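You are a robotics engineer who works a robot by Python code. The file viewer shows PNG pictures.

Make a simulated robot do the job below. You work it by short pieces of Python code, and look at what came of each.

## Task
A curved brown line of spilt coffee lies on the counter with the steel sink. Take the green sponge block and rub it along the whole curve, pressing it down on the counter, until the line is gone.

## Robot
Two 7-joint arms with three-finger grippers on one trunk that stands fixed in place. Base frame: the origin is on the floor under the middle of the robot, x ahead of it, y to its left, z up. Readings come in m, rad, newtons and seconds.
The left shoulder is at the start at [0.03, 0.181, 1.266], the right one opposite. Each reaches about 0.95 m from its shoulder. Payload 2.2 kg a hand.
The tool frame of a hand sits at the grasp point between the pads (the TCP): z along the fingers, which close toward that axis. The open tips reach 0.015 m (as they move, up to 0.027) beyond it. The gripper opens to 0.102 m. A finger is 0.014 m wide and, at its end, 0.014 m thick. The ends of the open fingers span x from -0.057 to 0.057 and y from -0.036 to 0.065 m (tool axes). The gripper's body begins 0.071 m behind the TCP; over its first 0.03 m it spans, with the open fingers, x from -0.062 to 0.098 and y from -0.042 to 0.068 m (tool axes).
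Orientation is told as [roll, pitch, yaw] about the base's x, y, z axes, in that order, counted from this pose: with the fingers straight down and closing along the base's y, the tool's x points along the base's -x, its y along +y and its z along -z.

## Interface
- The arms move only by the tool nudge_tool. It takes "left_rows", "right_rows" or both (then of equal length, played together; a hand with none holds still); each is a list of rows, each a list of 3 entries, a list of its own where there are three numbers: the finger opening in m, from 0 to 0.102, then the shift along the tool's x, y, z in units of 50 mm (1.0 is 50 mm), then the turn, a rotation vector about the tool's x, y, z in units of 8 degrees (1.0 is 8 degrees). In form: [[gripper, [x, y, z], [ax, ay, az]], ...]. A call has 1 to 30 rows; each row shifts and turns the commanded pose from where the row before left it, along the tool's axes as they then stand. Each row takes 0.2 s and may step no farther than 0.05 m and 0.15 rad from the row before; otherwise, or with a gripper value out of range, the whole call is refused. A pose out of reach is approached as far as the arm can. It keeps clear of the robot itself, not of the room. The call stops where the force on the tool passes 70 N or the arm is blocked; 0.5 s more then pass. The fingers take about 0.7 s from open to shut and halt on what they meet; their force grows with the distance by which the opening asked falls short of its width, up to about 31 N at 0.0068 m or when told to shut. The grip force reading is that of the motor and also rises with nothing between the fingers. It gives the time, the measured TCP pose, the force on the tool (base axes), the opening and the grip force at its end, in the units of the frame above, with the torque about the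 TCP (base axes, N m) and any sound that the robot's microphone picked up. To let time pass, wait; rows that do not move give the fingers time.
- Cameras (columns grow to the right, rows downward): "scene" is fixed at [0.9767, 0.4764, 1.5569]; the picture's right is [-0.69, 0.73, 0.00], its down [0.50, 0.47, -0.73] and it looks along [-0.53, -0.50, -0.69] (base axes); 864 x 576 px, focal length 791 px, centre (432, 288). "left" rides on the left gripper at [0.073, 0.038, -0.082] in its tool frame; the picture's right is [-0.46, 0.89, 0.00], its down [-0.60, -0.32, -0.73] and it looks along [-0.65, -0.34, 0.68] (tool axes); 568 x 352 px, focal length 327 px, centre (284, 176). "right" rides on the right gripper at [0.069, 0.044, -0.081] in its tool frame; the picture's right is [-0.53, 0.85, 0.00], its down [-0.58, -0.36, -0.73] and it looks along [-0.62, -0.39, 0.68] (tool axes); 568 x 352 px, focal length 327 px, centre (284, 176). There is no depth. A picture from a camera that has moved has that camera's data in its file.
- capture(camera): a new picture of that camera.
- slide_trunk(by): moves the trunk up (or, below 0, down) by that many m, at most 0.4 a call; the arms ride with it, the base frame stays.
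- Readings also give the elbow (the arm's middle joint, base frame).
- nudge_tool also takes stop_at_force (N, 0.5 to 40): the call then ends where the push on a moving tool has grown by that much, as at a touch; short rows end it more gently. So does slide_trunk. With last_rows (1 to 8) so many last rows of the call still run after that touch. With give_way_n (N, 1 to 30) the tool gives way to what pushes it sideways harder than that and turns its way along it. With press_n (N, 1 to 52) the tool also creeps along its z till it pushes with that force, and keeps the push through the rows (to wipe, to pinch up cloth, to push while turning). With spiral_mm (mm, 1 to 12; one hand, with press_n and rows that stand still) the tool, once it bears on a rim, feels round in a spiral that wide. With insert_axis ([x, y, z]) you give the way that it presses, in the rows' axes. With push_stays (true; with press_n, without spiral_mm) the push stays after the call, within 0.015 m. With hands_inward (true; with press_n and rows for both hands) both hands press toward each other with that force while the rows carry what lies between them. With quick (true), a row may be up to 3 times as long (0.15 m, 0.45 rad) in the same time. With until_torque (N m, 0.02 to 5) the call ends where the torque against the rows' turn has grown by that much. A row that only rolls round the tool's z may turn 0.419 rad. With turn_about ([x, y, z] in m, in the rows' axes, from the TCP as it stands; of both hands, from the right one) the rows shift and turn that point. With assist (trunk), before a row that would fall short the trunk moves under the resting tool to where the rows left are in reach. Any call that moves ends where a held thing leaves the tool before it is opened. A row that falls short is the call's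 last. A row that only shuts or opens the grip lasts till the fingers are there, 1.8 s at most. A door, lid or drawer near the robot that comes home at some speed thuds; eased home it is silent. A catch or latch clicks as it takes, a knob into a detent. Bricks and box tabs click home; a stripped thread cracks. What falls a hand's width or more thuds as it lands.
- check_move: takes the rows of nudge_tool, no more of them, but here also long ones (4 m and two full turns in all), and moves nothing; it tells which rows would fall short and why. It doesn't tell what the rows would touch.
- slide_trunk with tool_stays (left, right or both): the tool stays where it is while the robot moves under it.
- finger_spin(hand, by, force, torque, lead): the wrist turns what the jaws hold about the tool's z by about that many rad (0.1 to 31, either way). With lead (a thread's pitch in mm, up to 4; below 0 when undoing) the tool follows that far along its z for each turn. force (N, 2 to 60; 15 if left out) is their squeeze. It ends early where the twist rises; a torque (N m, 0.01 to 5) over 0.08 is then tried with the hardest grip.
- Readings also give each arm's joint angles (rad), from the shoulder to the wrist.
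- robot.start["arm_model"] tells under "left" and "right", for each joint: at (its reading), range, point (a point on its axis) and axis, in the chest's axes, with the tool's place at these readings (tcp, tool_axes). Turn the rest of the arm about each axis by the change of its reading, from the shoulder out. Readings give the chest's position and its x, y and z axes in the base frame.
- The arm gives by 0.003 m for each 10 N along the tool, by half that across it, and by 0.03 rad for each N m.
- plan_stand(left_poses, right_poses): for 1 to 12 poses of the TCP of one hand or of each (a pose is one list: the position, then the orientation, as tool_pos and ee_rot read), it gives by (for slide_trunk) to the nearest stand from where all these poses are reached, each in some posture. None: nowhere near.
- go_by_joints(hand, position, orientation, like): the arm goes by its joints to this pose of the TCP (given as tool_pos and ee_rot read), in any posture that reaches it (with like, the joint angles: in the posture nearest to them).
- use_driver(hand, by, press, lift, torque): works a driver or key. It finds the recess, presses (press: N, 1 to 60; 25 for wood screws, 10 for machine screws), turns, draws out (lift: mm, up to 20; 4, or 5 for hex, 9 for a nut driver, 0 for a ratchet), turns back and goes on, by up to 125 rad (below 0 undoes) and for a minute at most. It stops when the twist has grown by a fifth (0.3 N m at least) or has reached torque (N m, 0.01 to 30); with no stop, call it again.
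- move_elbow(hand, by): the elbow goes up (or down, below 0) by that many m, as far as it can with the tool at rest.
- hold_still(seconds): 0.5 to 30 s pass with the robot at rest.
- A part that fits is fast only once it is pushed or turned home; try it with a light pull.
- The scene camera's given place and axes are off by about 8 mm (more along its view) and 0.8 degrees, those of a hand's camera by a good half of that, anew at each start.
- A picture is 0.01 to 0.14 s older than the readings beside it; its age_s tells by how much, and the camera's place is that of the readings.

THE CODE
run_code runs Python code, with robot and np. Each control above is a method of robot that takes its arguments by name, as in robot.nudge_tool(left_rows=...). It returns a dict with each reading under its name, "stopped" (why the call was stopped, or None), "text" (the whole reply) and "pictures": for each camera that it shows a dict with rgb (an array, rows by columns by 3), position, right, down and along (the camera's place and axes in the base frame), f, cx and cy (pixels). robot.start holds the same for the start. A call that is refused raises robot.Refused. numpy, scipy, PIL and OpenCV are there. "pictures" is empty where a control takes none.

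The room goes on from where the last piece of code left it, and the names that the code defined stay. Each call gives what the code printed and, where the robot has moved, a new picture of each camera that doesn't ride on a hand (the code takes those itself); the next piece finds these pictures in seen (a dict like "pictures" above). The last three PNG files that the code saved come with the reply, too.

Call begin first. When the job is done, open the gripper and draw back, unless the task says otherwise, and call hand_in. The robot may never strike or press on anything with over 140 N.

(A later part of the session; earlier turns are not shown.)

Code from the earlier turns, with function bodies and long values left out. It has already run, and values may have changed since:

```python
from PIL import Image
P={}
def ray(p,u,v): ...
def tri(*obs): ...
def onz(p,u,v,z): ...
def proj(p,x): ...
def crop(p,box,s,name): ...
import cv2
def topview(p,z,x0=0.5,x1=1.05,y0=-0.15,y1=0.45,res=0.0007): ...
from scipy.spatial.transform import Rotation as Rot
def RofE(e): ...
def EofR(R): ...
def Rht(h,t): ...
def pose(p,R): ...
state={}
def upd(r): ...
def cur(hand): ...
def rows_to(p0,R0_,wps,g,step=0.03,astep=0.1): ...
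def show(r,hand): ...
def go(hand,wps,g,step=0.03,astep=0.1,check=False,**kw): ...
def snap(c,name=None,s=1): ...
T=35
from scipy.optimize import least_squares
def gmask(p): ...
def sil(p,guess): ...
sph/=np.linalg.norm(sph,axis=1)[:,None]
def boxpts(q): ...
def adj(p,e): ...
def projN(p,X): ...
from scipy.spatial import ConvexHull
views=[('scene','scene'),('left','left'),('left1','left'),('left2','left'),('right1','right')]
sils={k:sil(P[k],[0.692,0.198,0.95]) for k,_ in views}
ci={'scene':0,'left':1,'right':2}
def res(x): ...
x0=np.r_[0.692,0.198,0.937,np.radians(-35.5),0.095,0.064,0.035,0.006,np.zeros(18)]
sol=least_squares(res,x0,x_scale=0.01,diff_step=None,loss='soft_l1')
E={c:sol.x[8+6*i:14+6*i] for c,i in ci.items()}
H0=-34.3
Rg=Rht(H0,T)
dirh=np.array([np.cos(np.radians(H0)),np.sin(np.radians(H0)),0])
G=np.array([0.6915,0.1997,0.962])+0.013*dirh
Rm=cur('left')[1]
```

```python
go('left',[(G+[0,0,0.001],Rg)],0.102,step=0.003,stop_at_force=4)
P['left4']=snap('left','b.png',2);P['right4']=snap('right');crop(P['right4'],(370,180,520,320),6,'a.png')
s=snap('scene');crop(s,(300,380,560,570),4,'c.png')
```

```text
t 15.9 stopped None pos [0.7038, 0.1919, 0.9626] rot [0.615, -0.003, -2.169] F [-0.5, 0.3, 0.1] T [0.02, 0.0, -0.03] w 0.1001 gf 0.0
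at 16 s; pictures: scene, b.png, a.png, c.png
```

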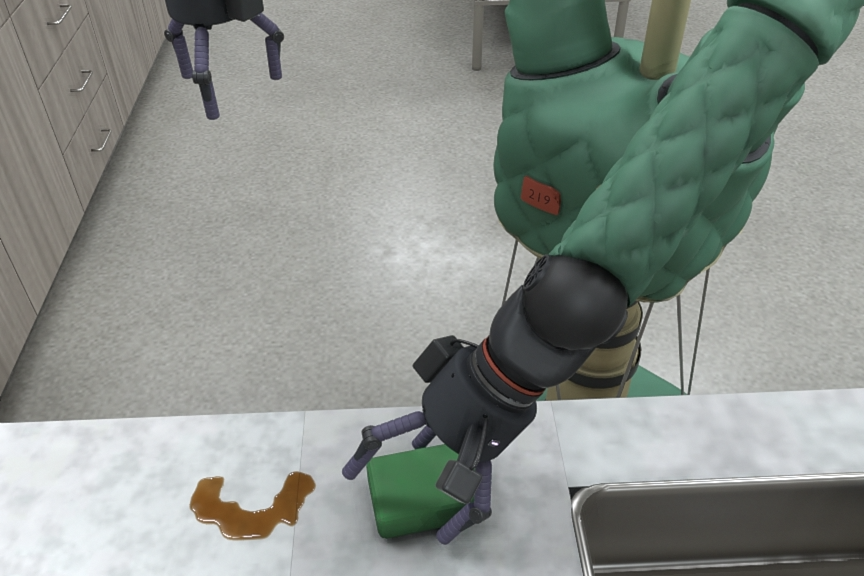

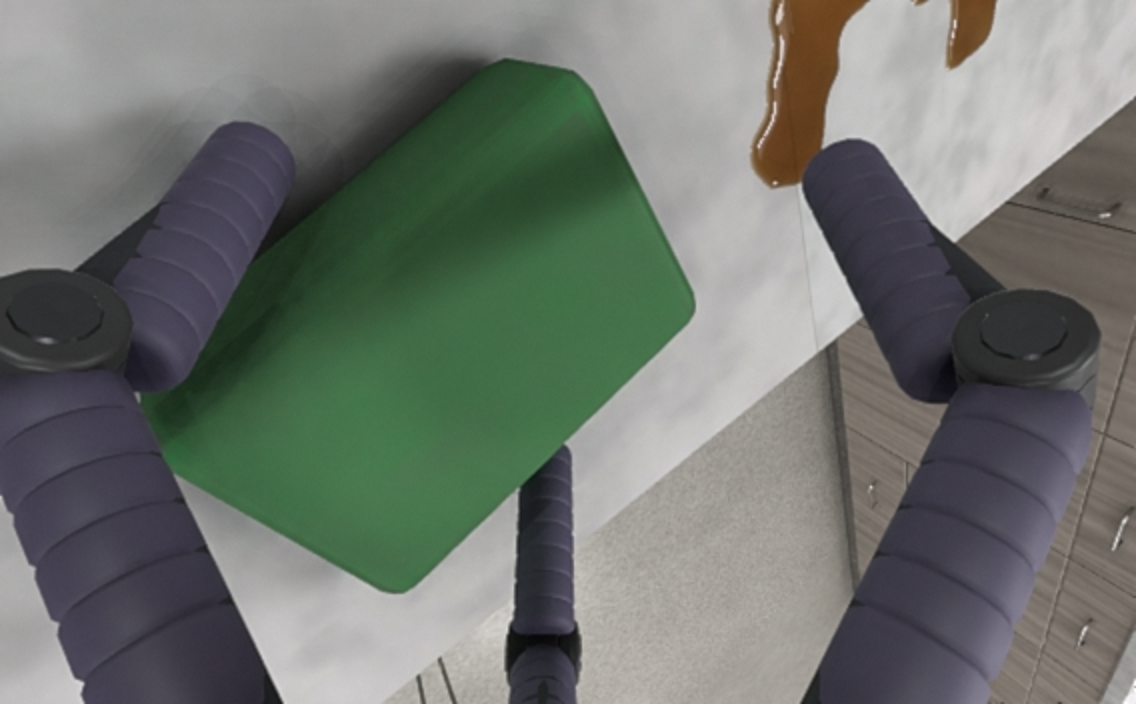

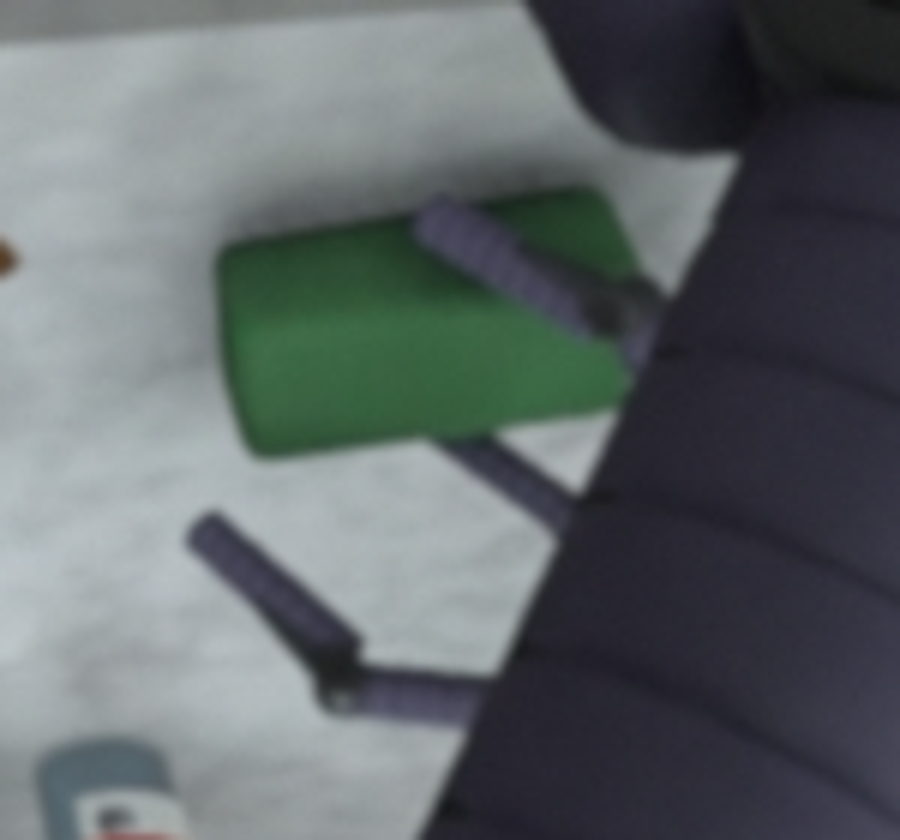

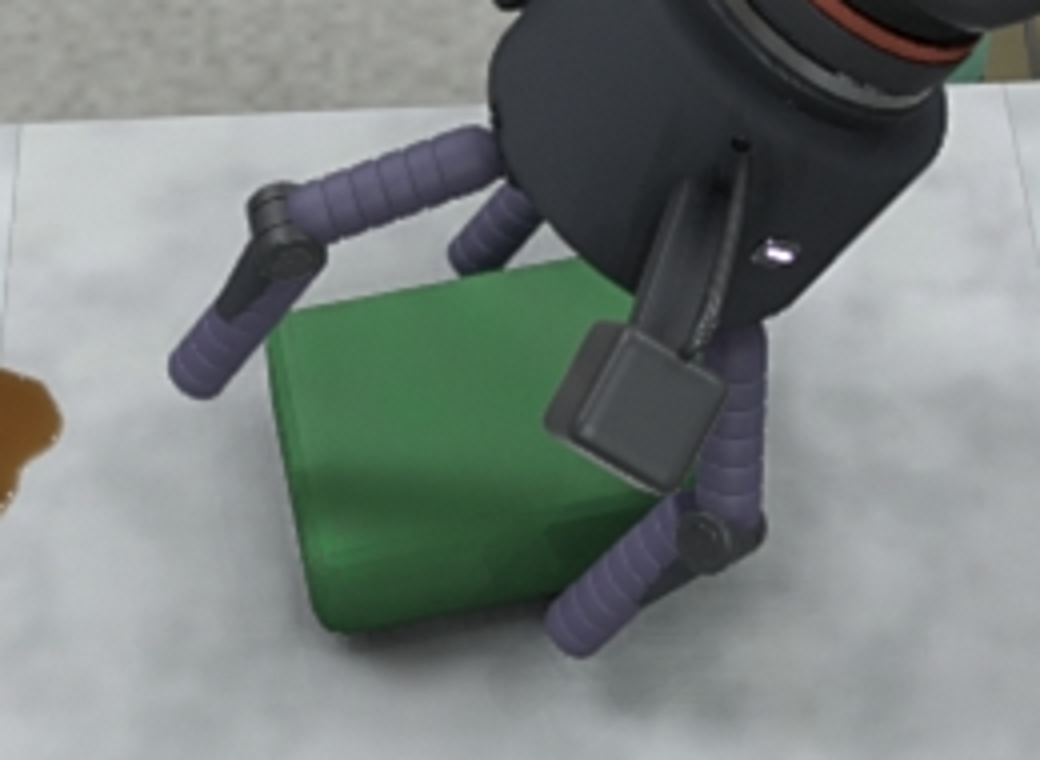

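```python
Z=[0,0,0]
for g in [0.088,0.080,0.074,0.068]:
    r=upd(robot.nudge_tool(left_rows=[[g,Z,Z]]*3));show(r,'left')
P['left5']=snap('left','b.png',2);P['right5']=snap('right');crop(P['right5'],(370,180,520,320),6,'a.png')
s=snap('scene');crop(s,(300,380,560,570),4,'c.png')
```

```text
t 17.1 stopped None pos [0.7035, 0.1921, 0.9629] rot [0.613, -0.003, -2.167] F [0.3, 0.1, 0.6] T [-0.01, 0.02, 0.02] w 0.086 gf 0.1
t 18.3 stopped None pos [0.7033, 0.1926, 0.9622] rot [0.611, -0.003, -2.167] F [-0.6, -0.5, -0.1] T [0.0, -0.02, 0.0] w 0.0782 gf 1.1
t 19.5 stopped None pos [0.7032, 0.1923, 0.9624] rot [0.616, 0.0, -2.166] F [-0.1, -0.1, 0.9] T [0.03, 0.06, -0.02] w 0.0729 gf 1.7
t 20.7 stopped None pos [0.7044, 0.1915, 0.9633] rot [0.614, 0.0, -2.166] F [0.3, 0.9, 0.8] T [-0.01, 0.03, 0.0] w 0.0666 gf 2.7
at 21 s; pictures: scene, b.png, a.png, c.png
```

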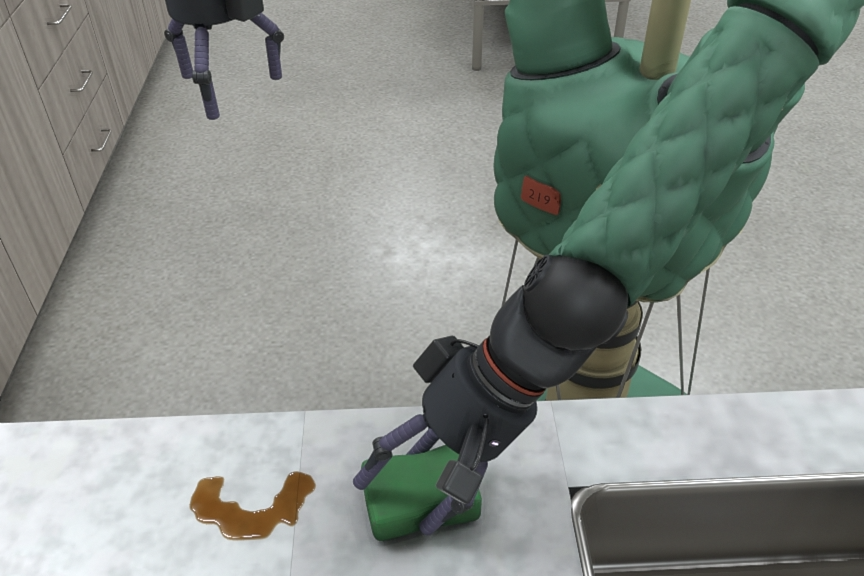

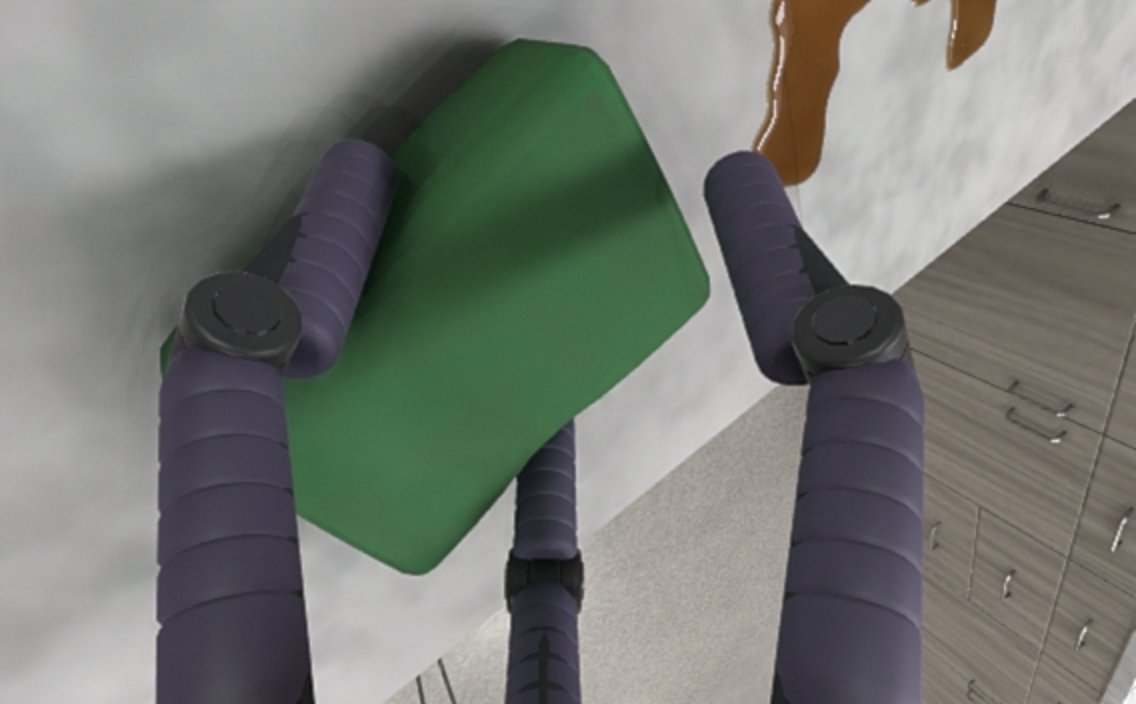

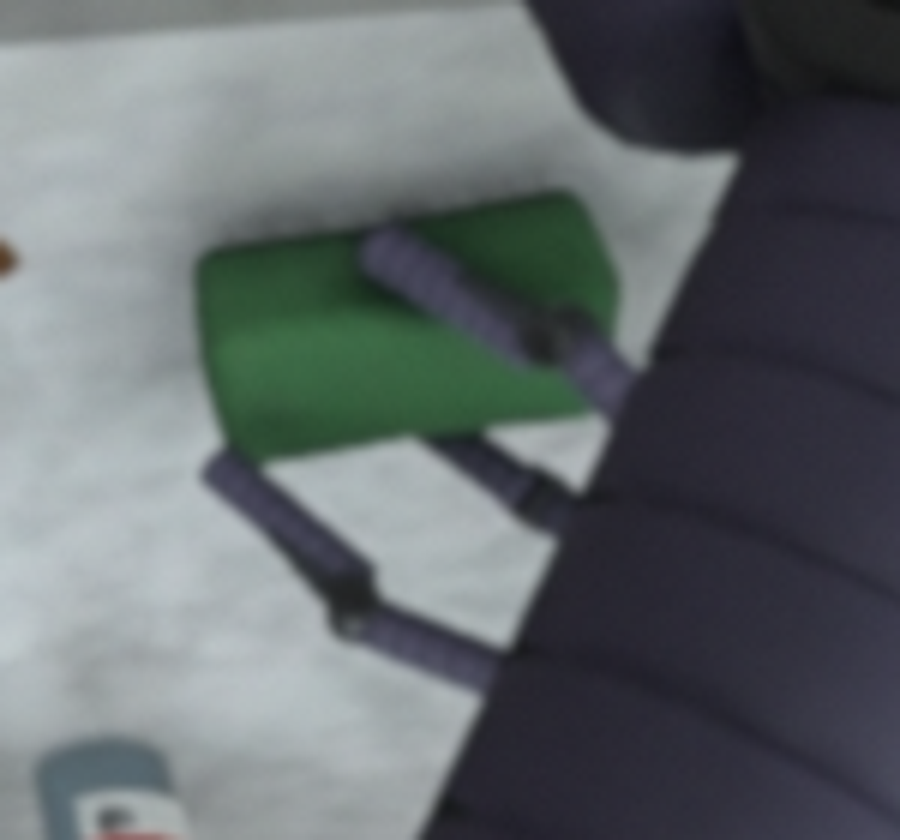

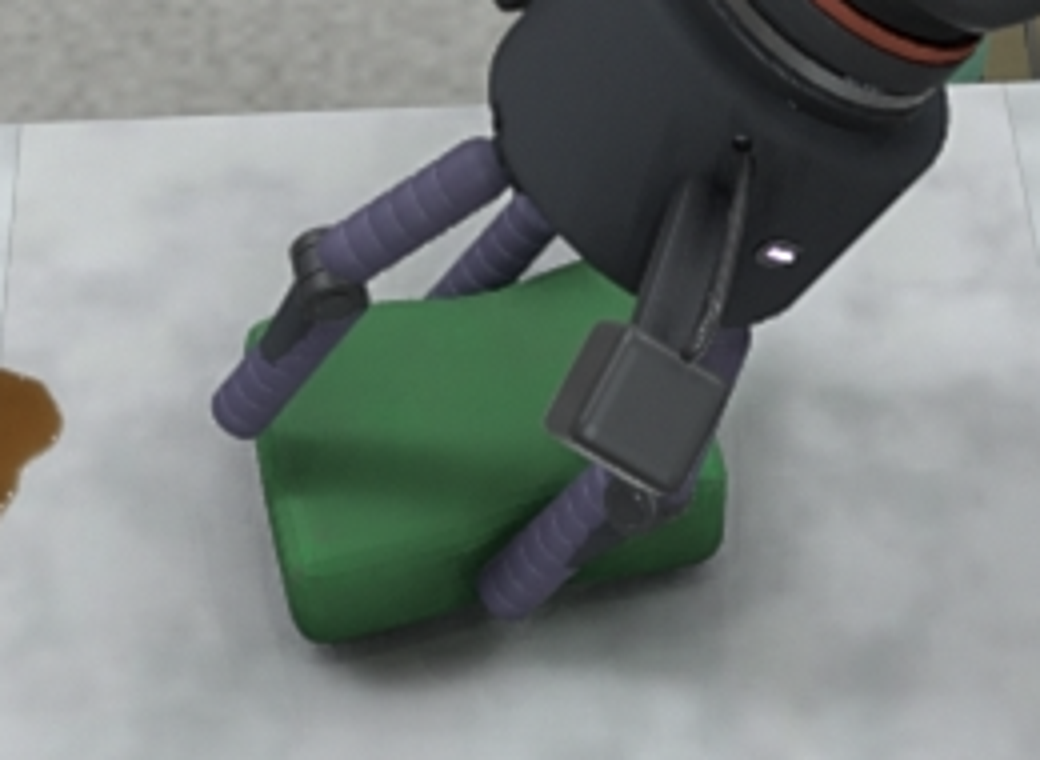

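```python
for g in [0.060,0.052,0.045]:
    r=upd(robot.nudge_tool(left_rows=[[g,Z,Z]]*3));show(r,'left')
def look():
    P['l']=snap('left','b.png',2);P['r']=snap('right');P['s']=snap('scene')
    c=cur('left')[0]
    u,v=proj(P['r'],c);crop(P['r'],(int(u-80),int(v-70),int(u+80),int(v+50)),6,'a.png')
    u,v=proj(P['s'],c);crop(P['s'],(int(u-150),min(int(v-90),386),int(u+130),min(int(v+100),576)),4,'c.png')
look()
```

```text
t 21.9 stopped None pos [0.7042, 0.1913, 0.9636] rot [0.612, -0.004, -2.166] F [-0.8, 1.0, 1.3] T [0.02, 0.01, 0.01] w 0.0591 gf 4.0
t 23.1 stopped None pos [0.7042, 0.1915, 0.9622] rot [0.611, -0.004, -2.167] F [-0.1, -0.6, 1.5] T [0.01, 0.02, 0.04] w 0.0517 gf 5.7
t 24.3 stopped None pos [0.7038, 0.1912, 0.9626] rot [0.617, 0.001, -2.165] F [-0.2, 0.4, 1.0] T [0.05, 0.01, 0.01] w 0.0437 gf 6.4
at 24 s; pictures: scene, b.png, a.png, c.png
```

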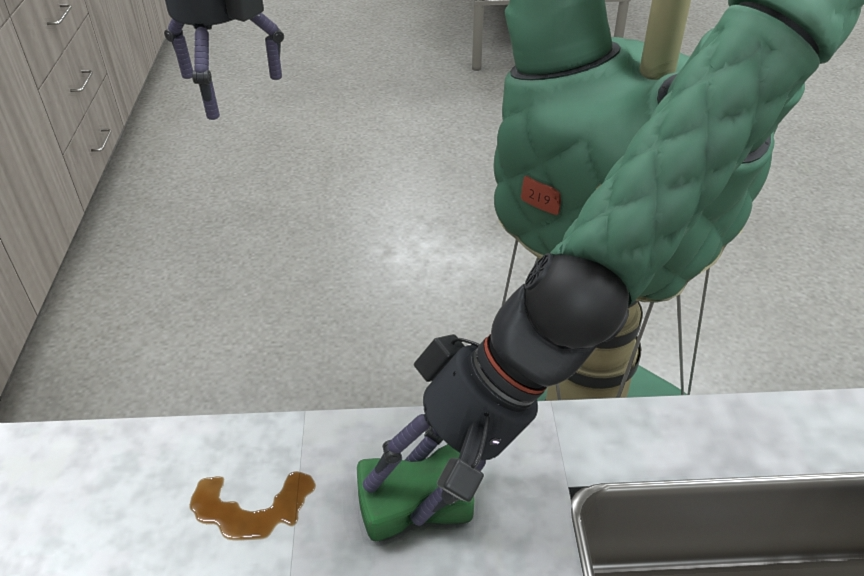

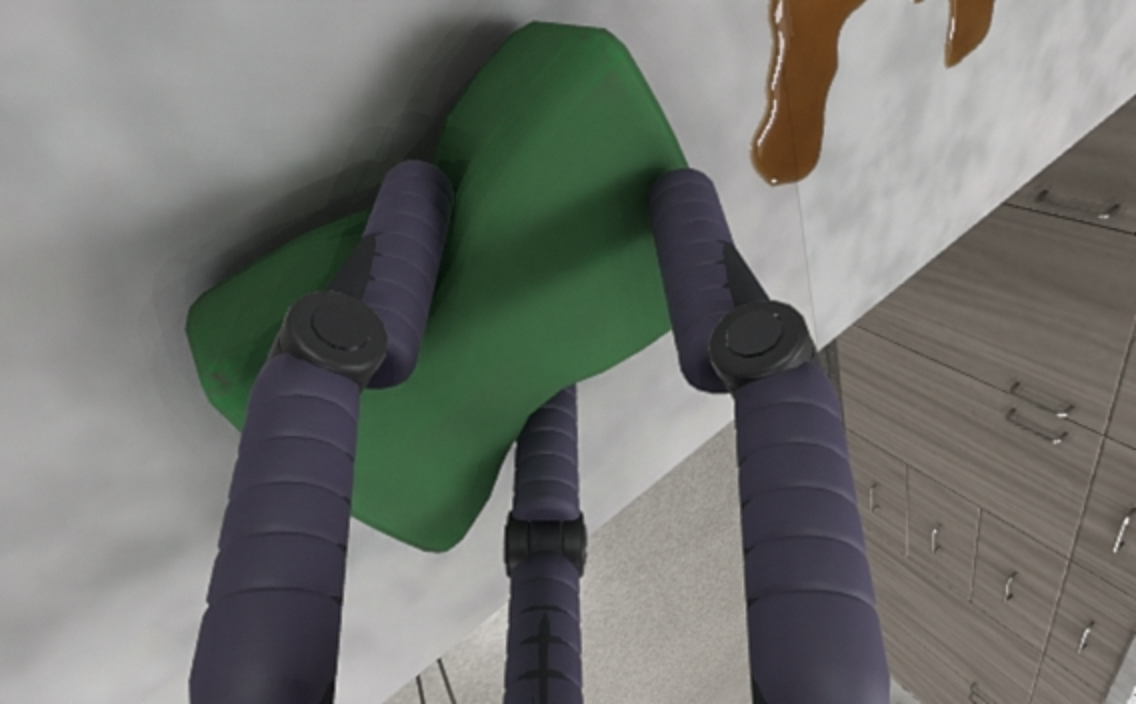

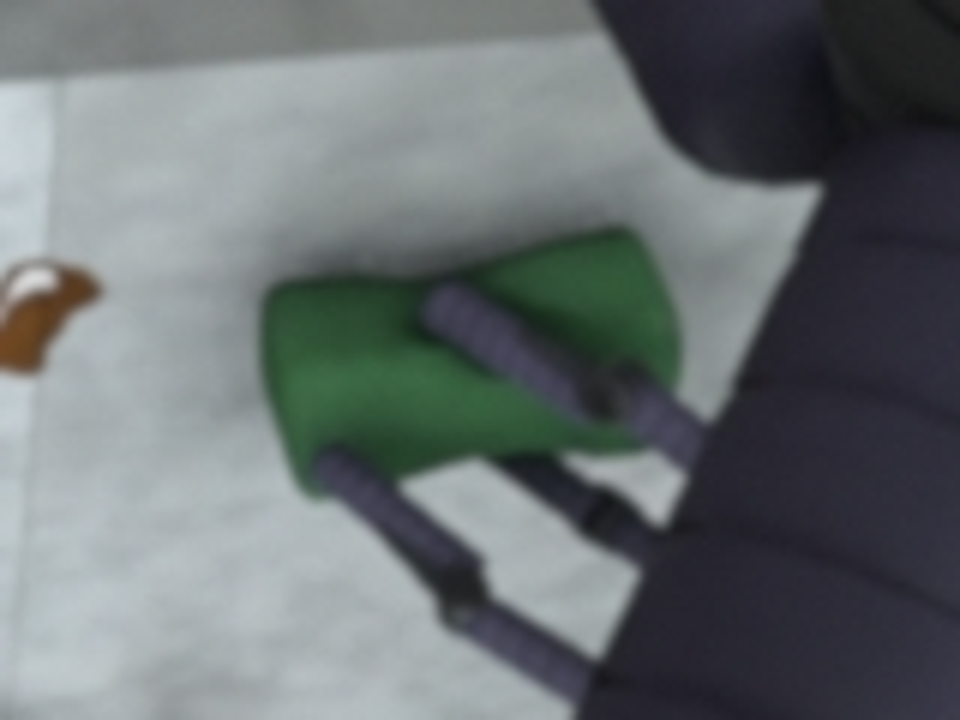

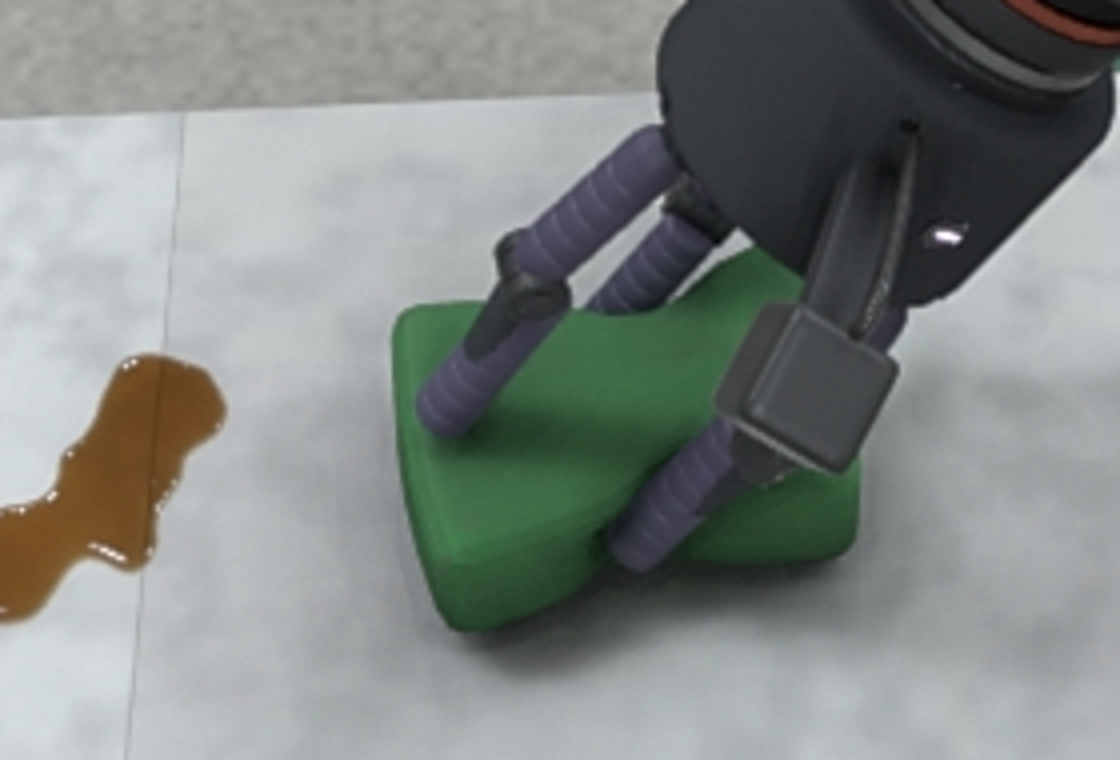

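```python
GW=0.045
def dmove(d,g=None,still=4,n=1,**kw):
    g=GW if g is None else g
    R=cur('left')[1]
    rows=[[g,[float(a) for a in R.T@np.array(d)/n/0.05],Z]]*n+[[g,Z,Z]]*still
    r=upd(robot.nudge_tool(left_rows=rows,**kw));show(r,'left');return r
r=dmove([0,0,0],still=5);print(r['text'])
for i in range(3):
    r=dmove([0,0,-0.002])
    if r['left_contact_force'][2]>8: break
look()
```

```text
t 25.6 stopped None pos [0.7038, 0.1913, 0.9626] rot [0.617, 0.001, -2.165] F [0.3, -0.5, 2.1] T [0.02, 0.03, 0.01] w 0.0437 gf 7.3
clock: 25.6
left_tool_pos: [0.7038, 0.1913, 0.9626]
left_ee_rot: [0.617, 0.001, -2.165]
left_contact_force: [0.3, -0.5, 2.1]
left_mean force: [-0.18, 0.22, 1.75]
left_ft_torque: [0.02, 0.03, 0.01]
left_grip_width: 0.0437
left_grasp_force: 7.3
left_joint angles: [0.148, 0.771, 0.054, 1.531, 0.328, 0.305, -2.697]
left_elbow: [0.3219, 0.3028, 1.3699]
right_tool_pos: [0.5595, -0.2205, 1.1494]
right_ee_rot: [0.003, 0.001, 1.221]
right_contact_force: [-0.3, -0.5, 1.0]
right_mean force: [0.07, 0.13, -0.18]
right_ft_torque: [-0.01, 0.0, 0.04]
right_grip_width: 0.0997
right_grasp_force: 0.1
right_joint angles: [-0.07, 0.398, 0.098, 1.487, -0.375, 1.208, -1.009]
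right_elbow: [0.2247, -0.2797, 1.4714]
left joints allow a turn about the tool's z of: [0.349, -5.585]
trunk travel left (down, up): [-0.25, 0.29]
chest position: [0.0044, -0.0002, 1.1652]
chest axes: [[1.0, 0.0, -0.0035], [0.0, 1.0, -0.0001], [0.0035, 0.0001, 1.0]]
t 26.7 stopped None pos [0.7041, 0.1914, 0.9626] rot [0.621, 0.0, -2.165] F [-0.2, 0.3, 3.3] T [0.0, 0.04, -0.04] w 0.0443 gf 6.7
t 27.8 stopped None pos [0.7036, 0.1925, 0.9596] rot [0.621, 0.002, -2.165] F [-0.3, -0.2, 3.6] T [-0.07, 0.02, -0.02] w 0.0443 gf 6.8
t 28.9 stopped None pos [0.7031, 0.1913, 0.959] rot [0.62, 0.004, -2.166] F [0.4, -1.1, 5.4] T [0.0, -0.03, 0.02] w 0.0443 gf 7.7
at 29 s; pictures: scene, b.png, a.png, c.png
```

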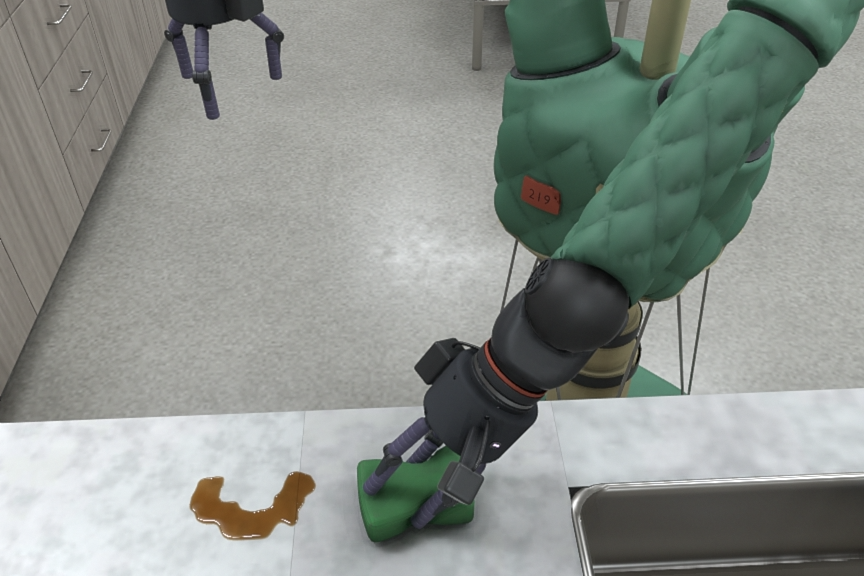

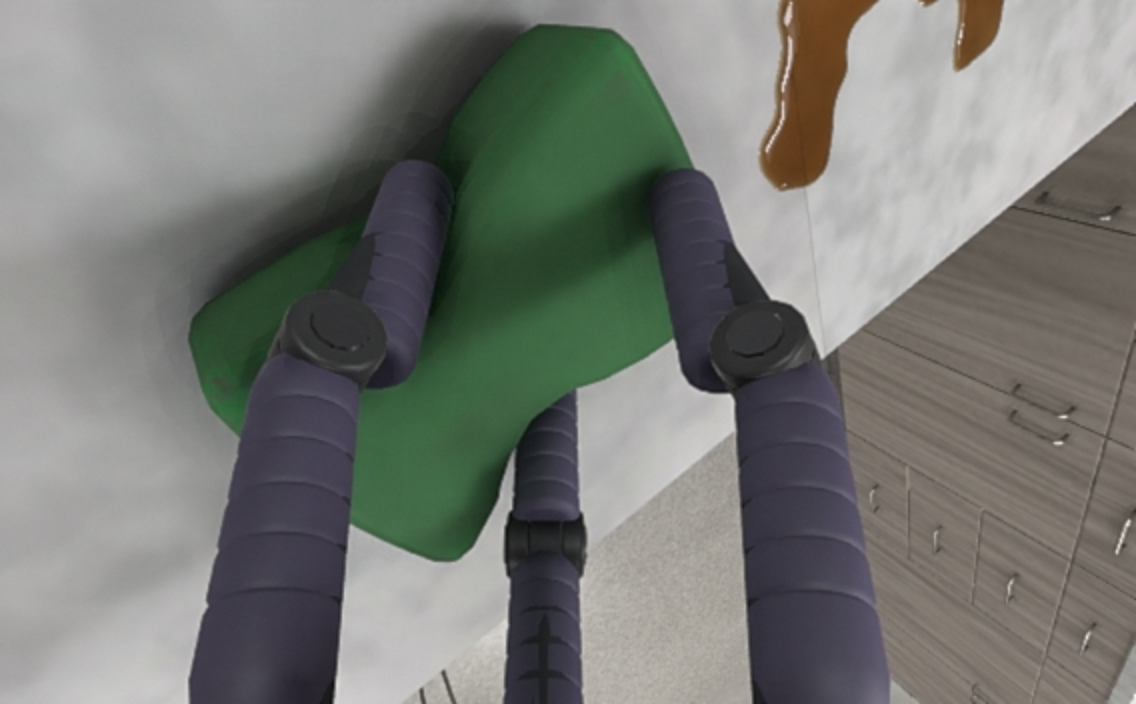

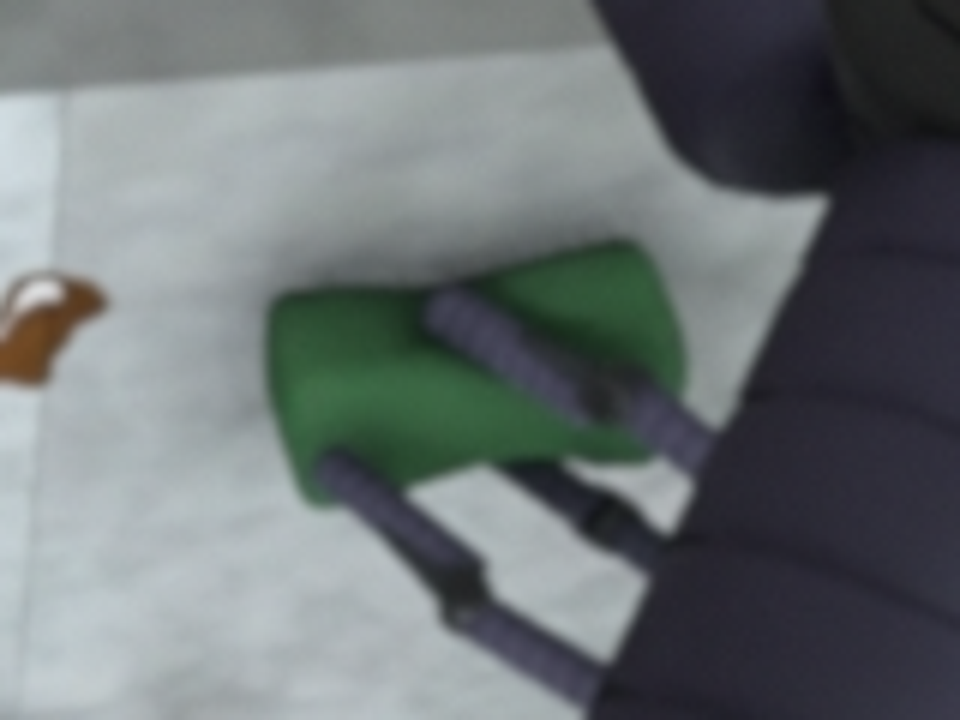

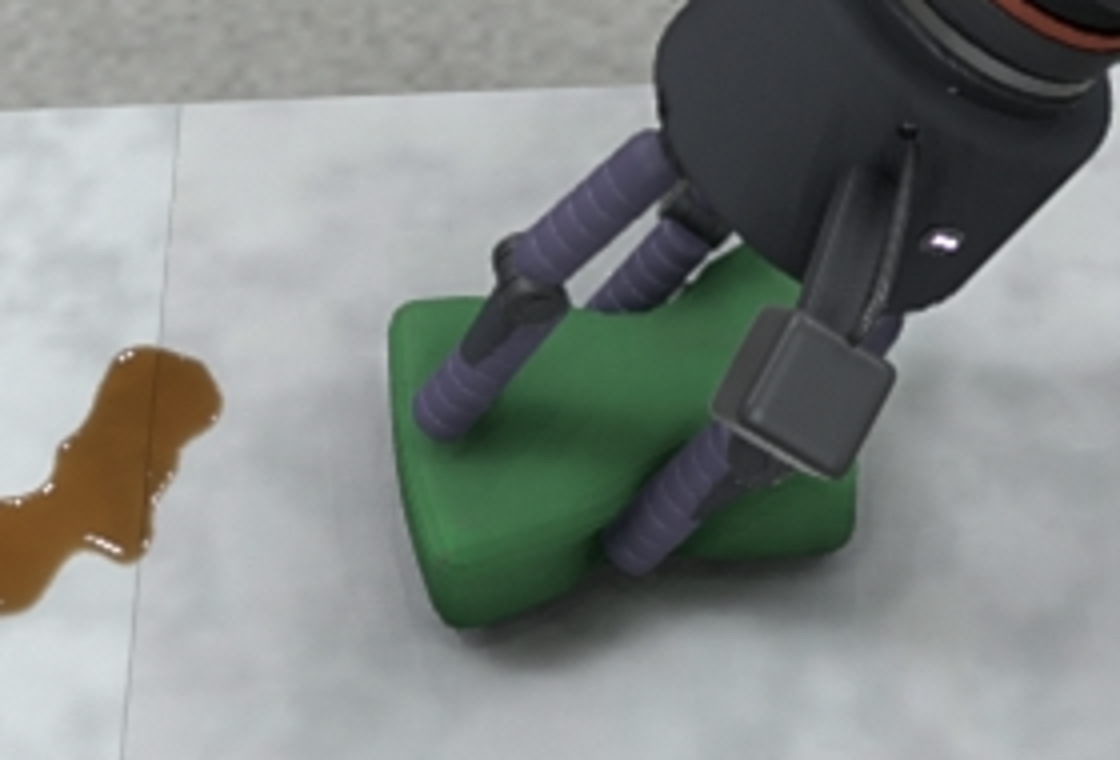

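```python
p,R=cur('left')
go('left',[([p[0],p[1],0.99],Rg)],GW,step=0.008)
r=dmove([0,0,0]);print(r['left_mean force'])
ZC=0.922
Sa=adj(P['scene'],E['scene']);La=adj(P['left'],E['left'])
path=np.array([[0.750,0.100],[0.770,0.104],[0.792,0.110],[0.815,0.108],[0.829,0.092],[0.833,0.072],[0.831,0.055],[0.818,0.040]])
ims=[]
for q in (Sa,La):
    im=topview(q,ZC,0.68,0.92,-0.04,0.2,0.0005)
    for x,y in path: cv2.circle(im,(int((0.2-y)/0.0005),int((0.92-x)/0.0005)),3,(255,255,0),-1)
    ims.append(im)
look()
Image.fromarray(np.hstack(ims)).save('d.png')
Rw=Rht(-9,T)
go('left',[([0.75,0.10,0.99],Rw)]+[([x,y,0.957],Rw) for x,y in path]+[([0.84,0.055,0.957],Rw),([0.85,0.055,0.957],Rw)],GW,check=True)
```

```text
t 30.3 stopped None pos [0.7026, 0.1915, 0.9871] rot [0.61, -0.003, -2.174] F [0.1, 0.1, -0.3] T [-0.04, -0.01, 0.01] w 0.0441 gf 6.1
t 31.4 stopped None pos [0.7028, 0.1914, 0.9873] rot [0.61, -0.003, -2.174] F [-0.2, 0.8, -0.6] T [0.01, -0.01, 0.0] w 0.0441 gf 6.7
[0.17, 0.03, -0.16]
every row is in reach
at 33 s; pictures: scene, a.png, c.png, d.png
```

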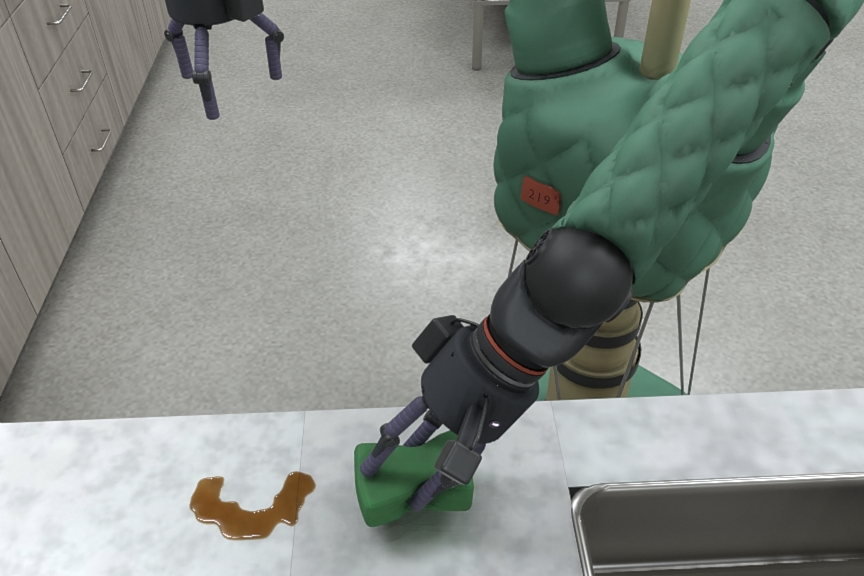

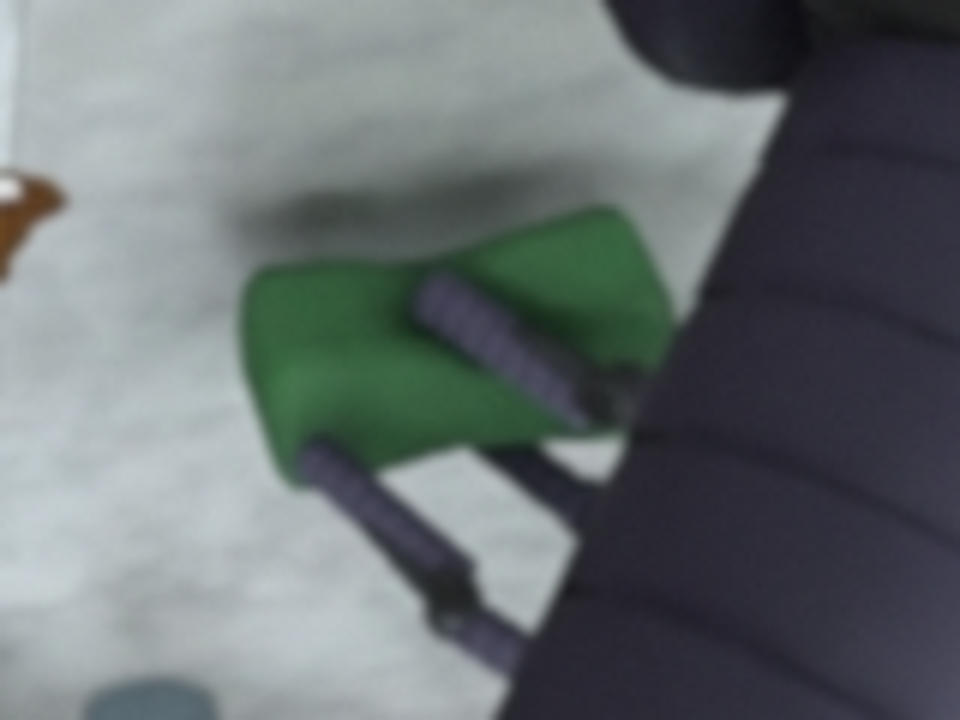

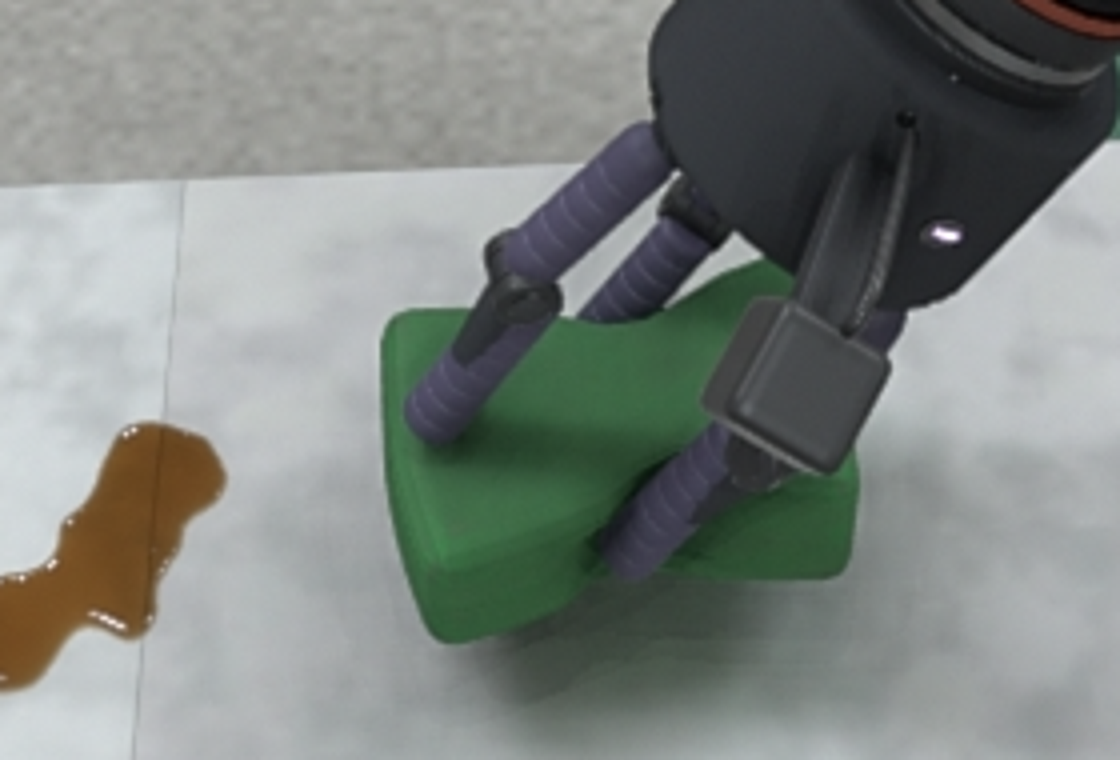

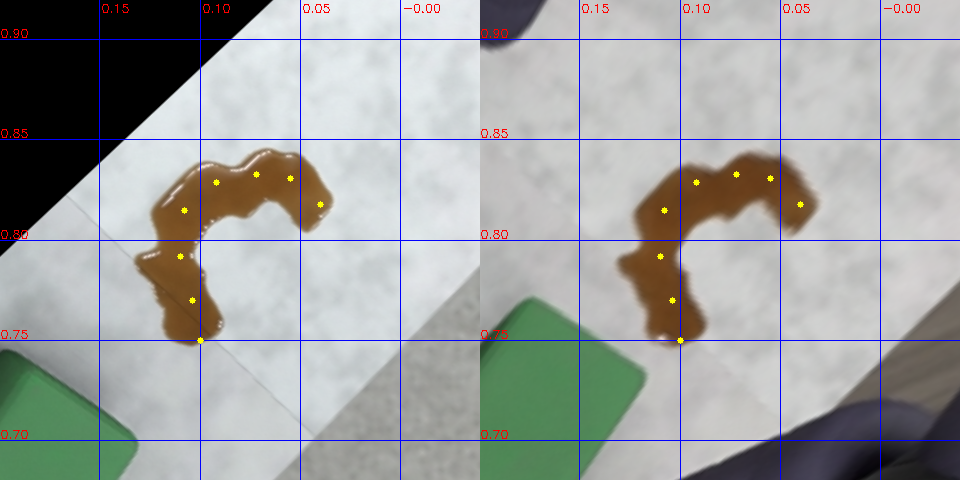

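```python
CMD=[None,None]
def sync(): CMD[0],CMD[1]=cur('left')
def cgo(wps,step=0.01,astep=0.08,still=0,g=None,**kw):
    g=GW if g is None else g
    rows=rows_to(CMD[0],CMD[1],wps,g,step,astep)+[[g,Z,Z]]*still
    r=upd(robot.nudge_tool(left_rows=rows,**kw));show(r,'left')
    if 'left_mean force' in r: print('   mean',r['left_mean force'])
    if r['stopped']: sync();print(r['text'])
    else: CMD[0],CMD[1]=np.array(wps[-1][0],float),wps[-1][1]
    return r
sync()
cgo([([0.742,0.104,0.987],Rw)],step=0.015)
sync()
cgo([([0.742,0.104,0.966],Rw)],step=0.005,still=3)
cgo([([0.742,0.104,0.9575],Rw)],step=0.002,still=4)
look()
```

```text
t 38.1 stopped None pos [0.7429, 0.1045, 0.9863] rot [0.608, 0.0, -1.728] F [0.8, -0.3, 0.2] T [0.03, 0.0, -0.01] w 0.0441 gf 6.7
t 39.9 stopped None pos [0.7422, 0.1033, 0.9664] rot [0.608, 0.0, -1.728] F [-0.4, 0.9, -0.4] T [0.02, -0.01, -0.03] w 0.0441 gf 6.3
   mean [0.27, -0.43, -0.13]
t 41.9 stopped None pos [0.7422, 0.1039, 0.96] rot [0.613, 0.0, -1.727] F [0.3, -0.1, 4.7] T [-0.02, -0.02, 0.03] w 0.0443 gf 7.3
   mean [0.87, -0.37, 5.01]
at 42 s; pictures: scene, b.png, a.png, c.png
```

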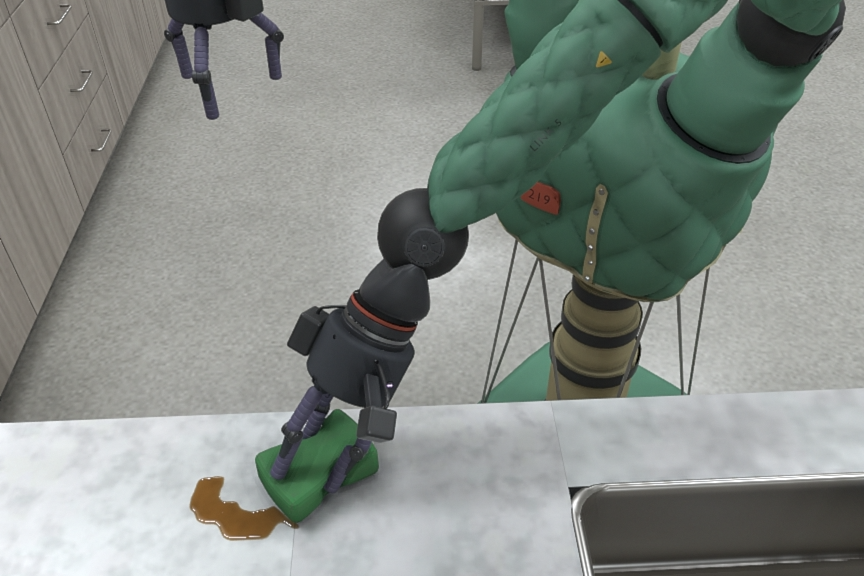

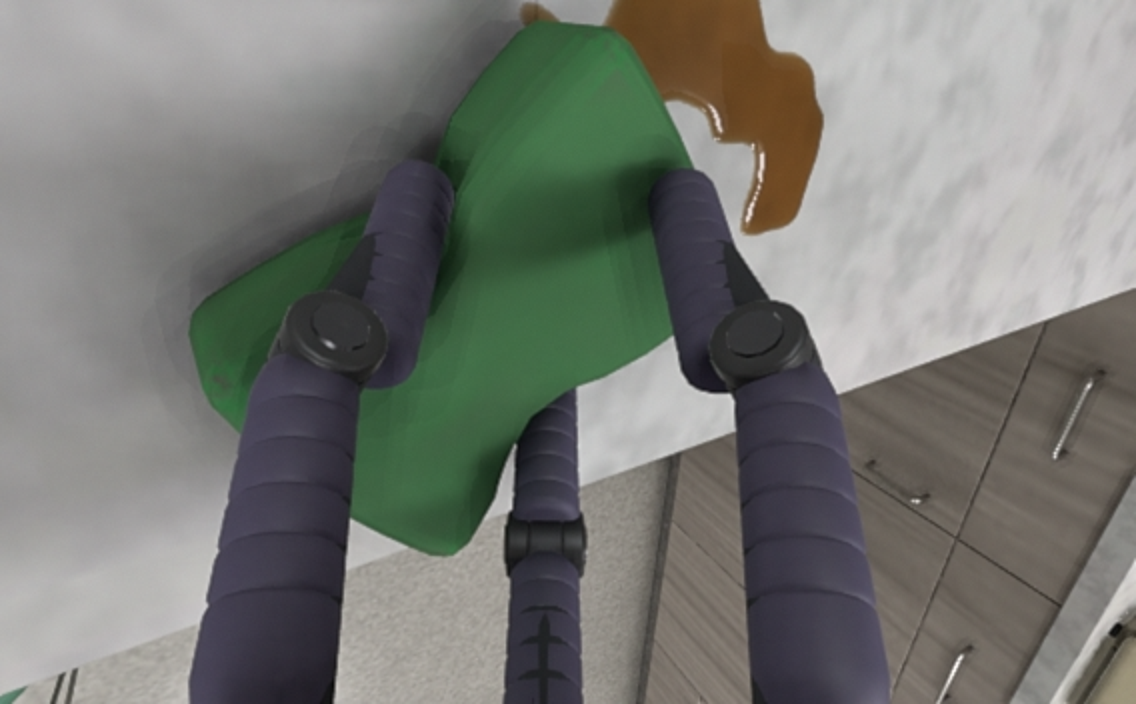

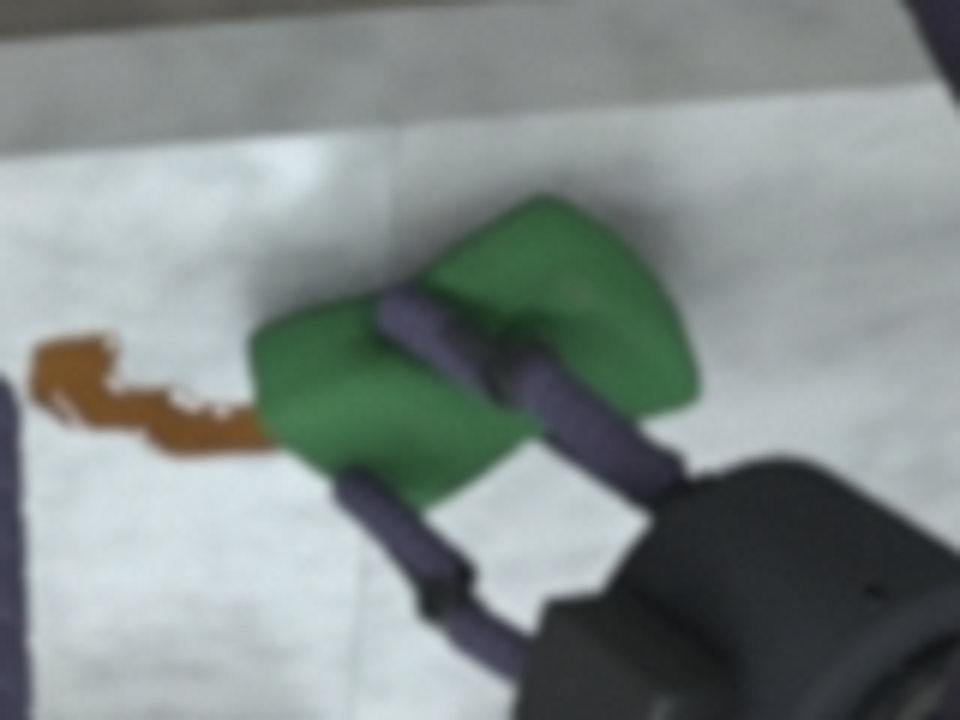

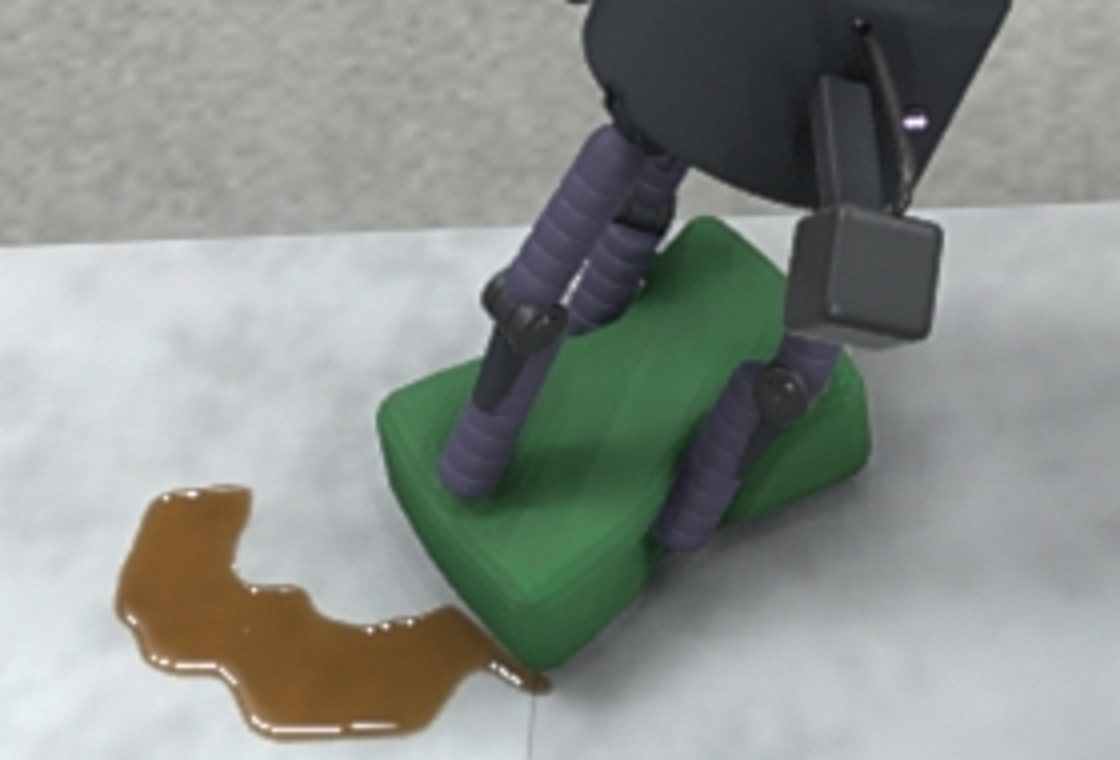

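```python
ZW=0.9575
for x,y in [(0.770,0.108),(0.795,0.112),(0.815,0.106)]:
    cgo([([x,y,ZW],Rw)],step=0.005)
look()
```

```text
t 43.7 stopped None pos [0.7687, 0.1081, 0.9594] rot [0.607, 0.001, -1.728] F [-3.3, 0.5, 3.9] T [-0.03, 0.03, 0.01] w 0.0443 gf 7.6
t 45.3 stopped None pos [0.7933, 0.1115, 0.9601] rot [0.607, 0.001, -1.728] F [-2.5, -0.3, 4.5] T [0.0, 0.03, 0.0] w 0.0443 gf 7.5
t 46.9 stopped None pos [0.8144, 0.1053, 0.9605] rot [0.61, 0.001, -1.73] F [-2.1, 0.4, 4.4] T [0.02, 0.03, -0.01] w 0.0443 gf 7.1
at 47 s; pictures: scene, b.png, a.png, c.png
```

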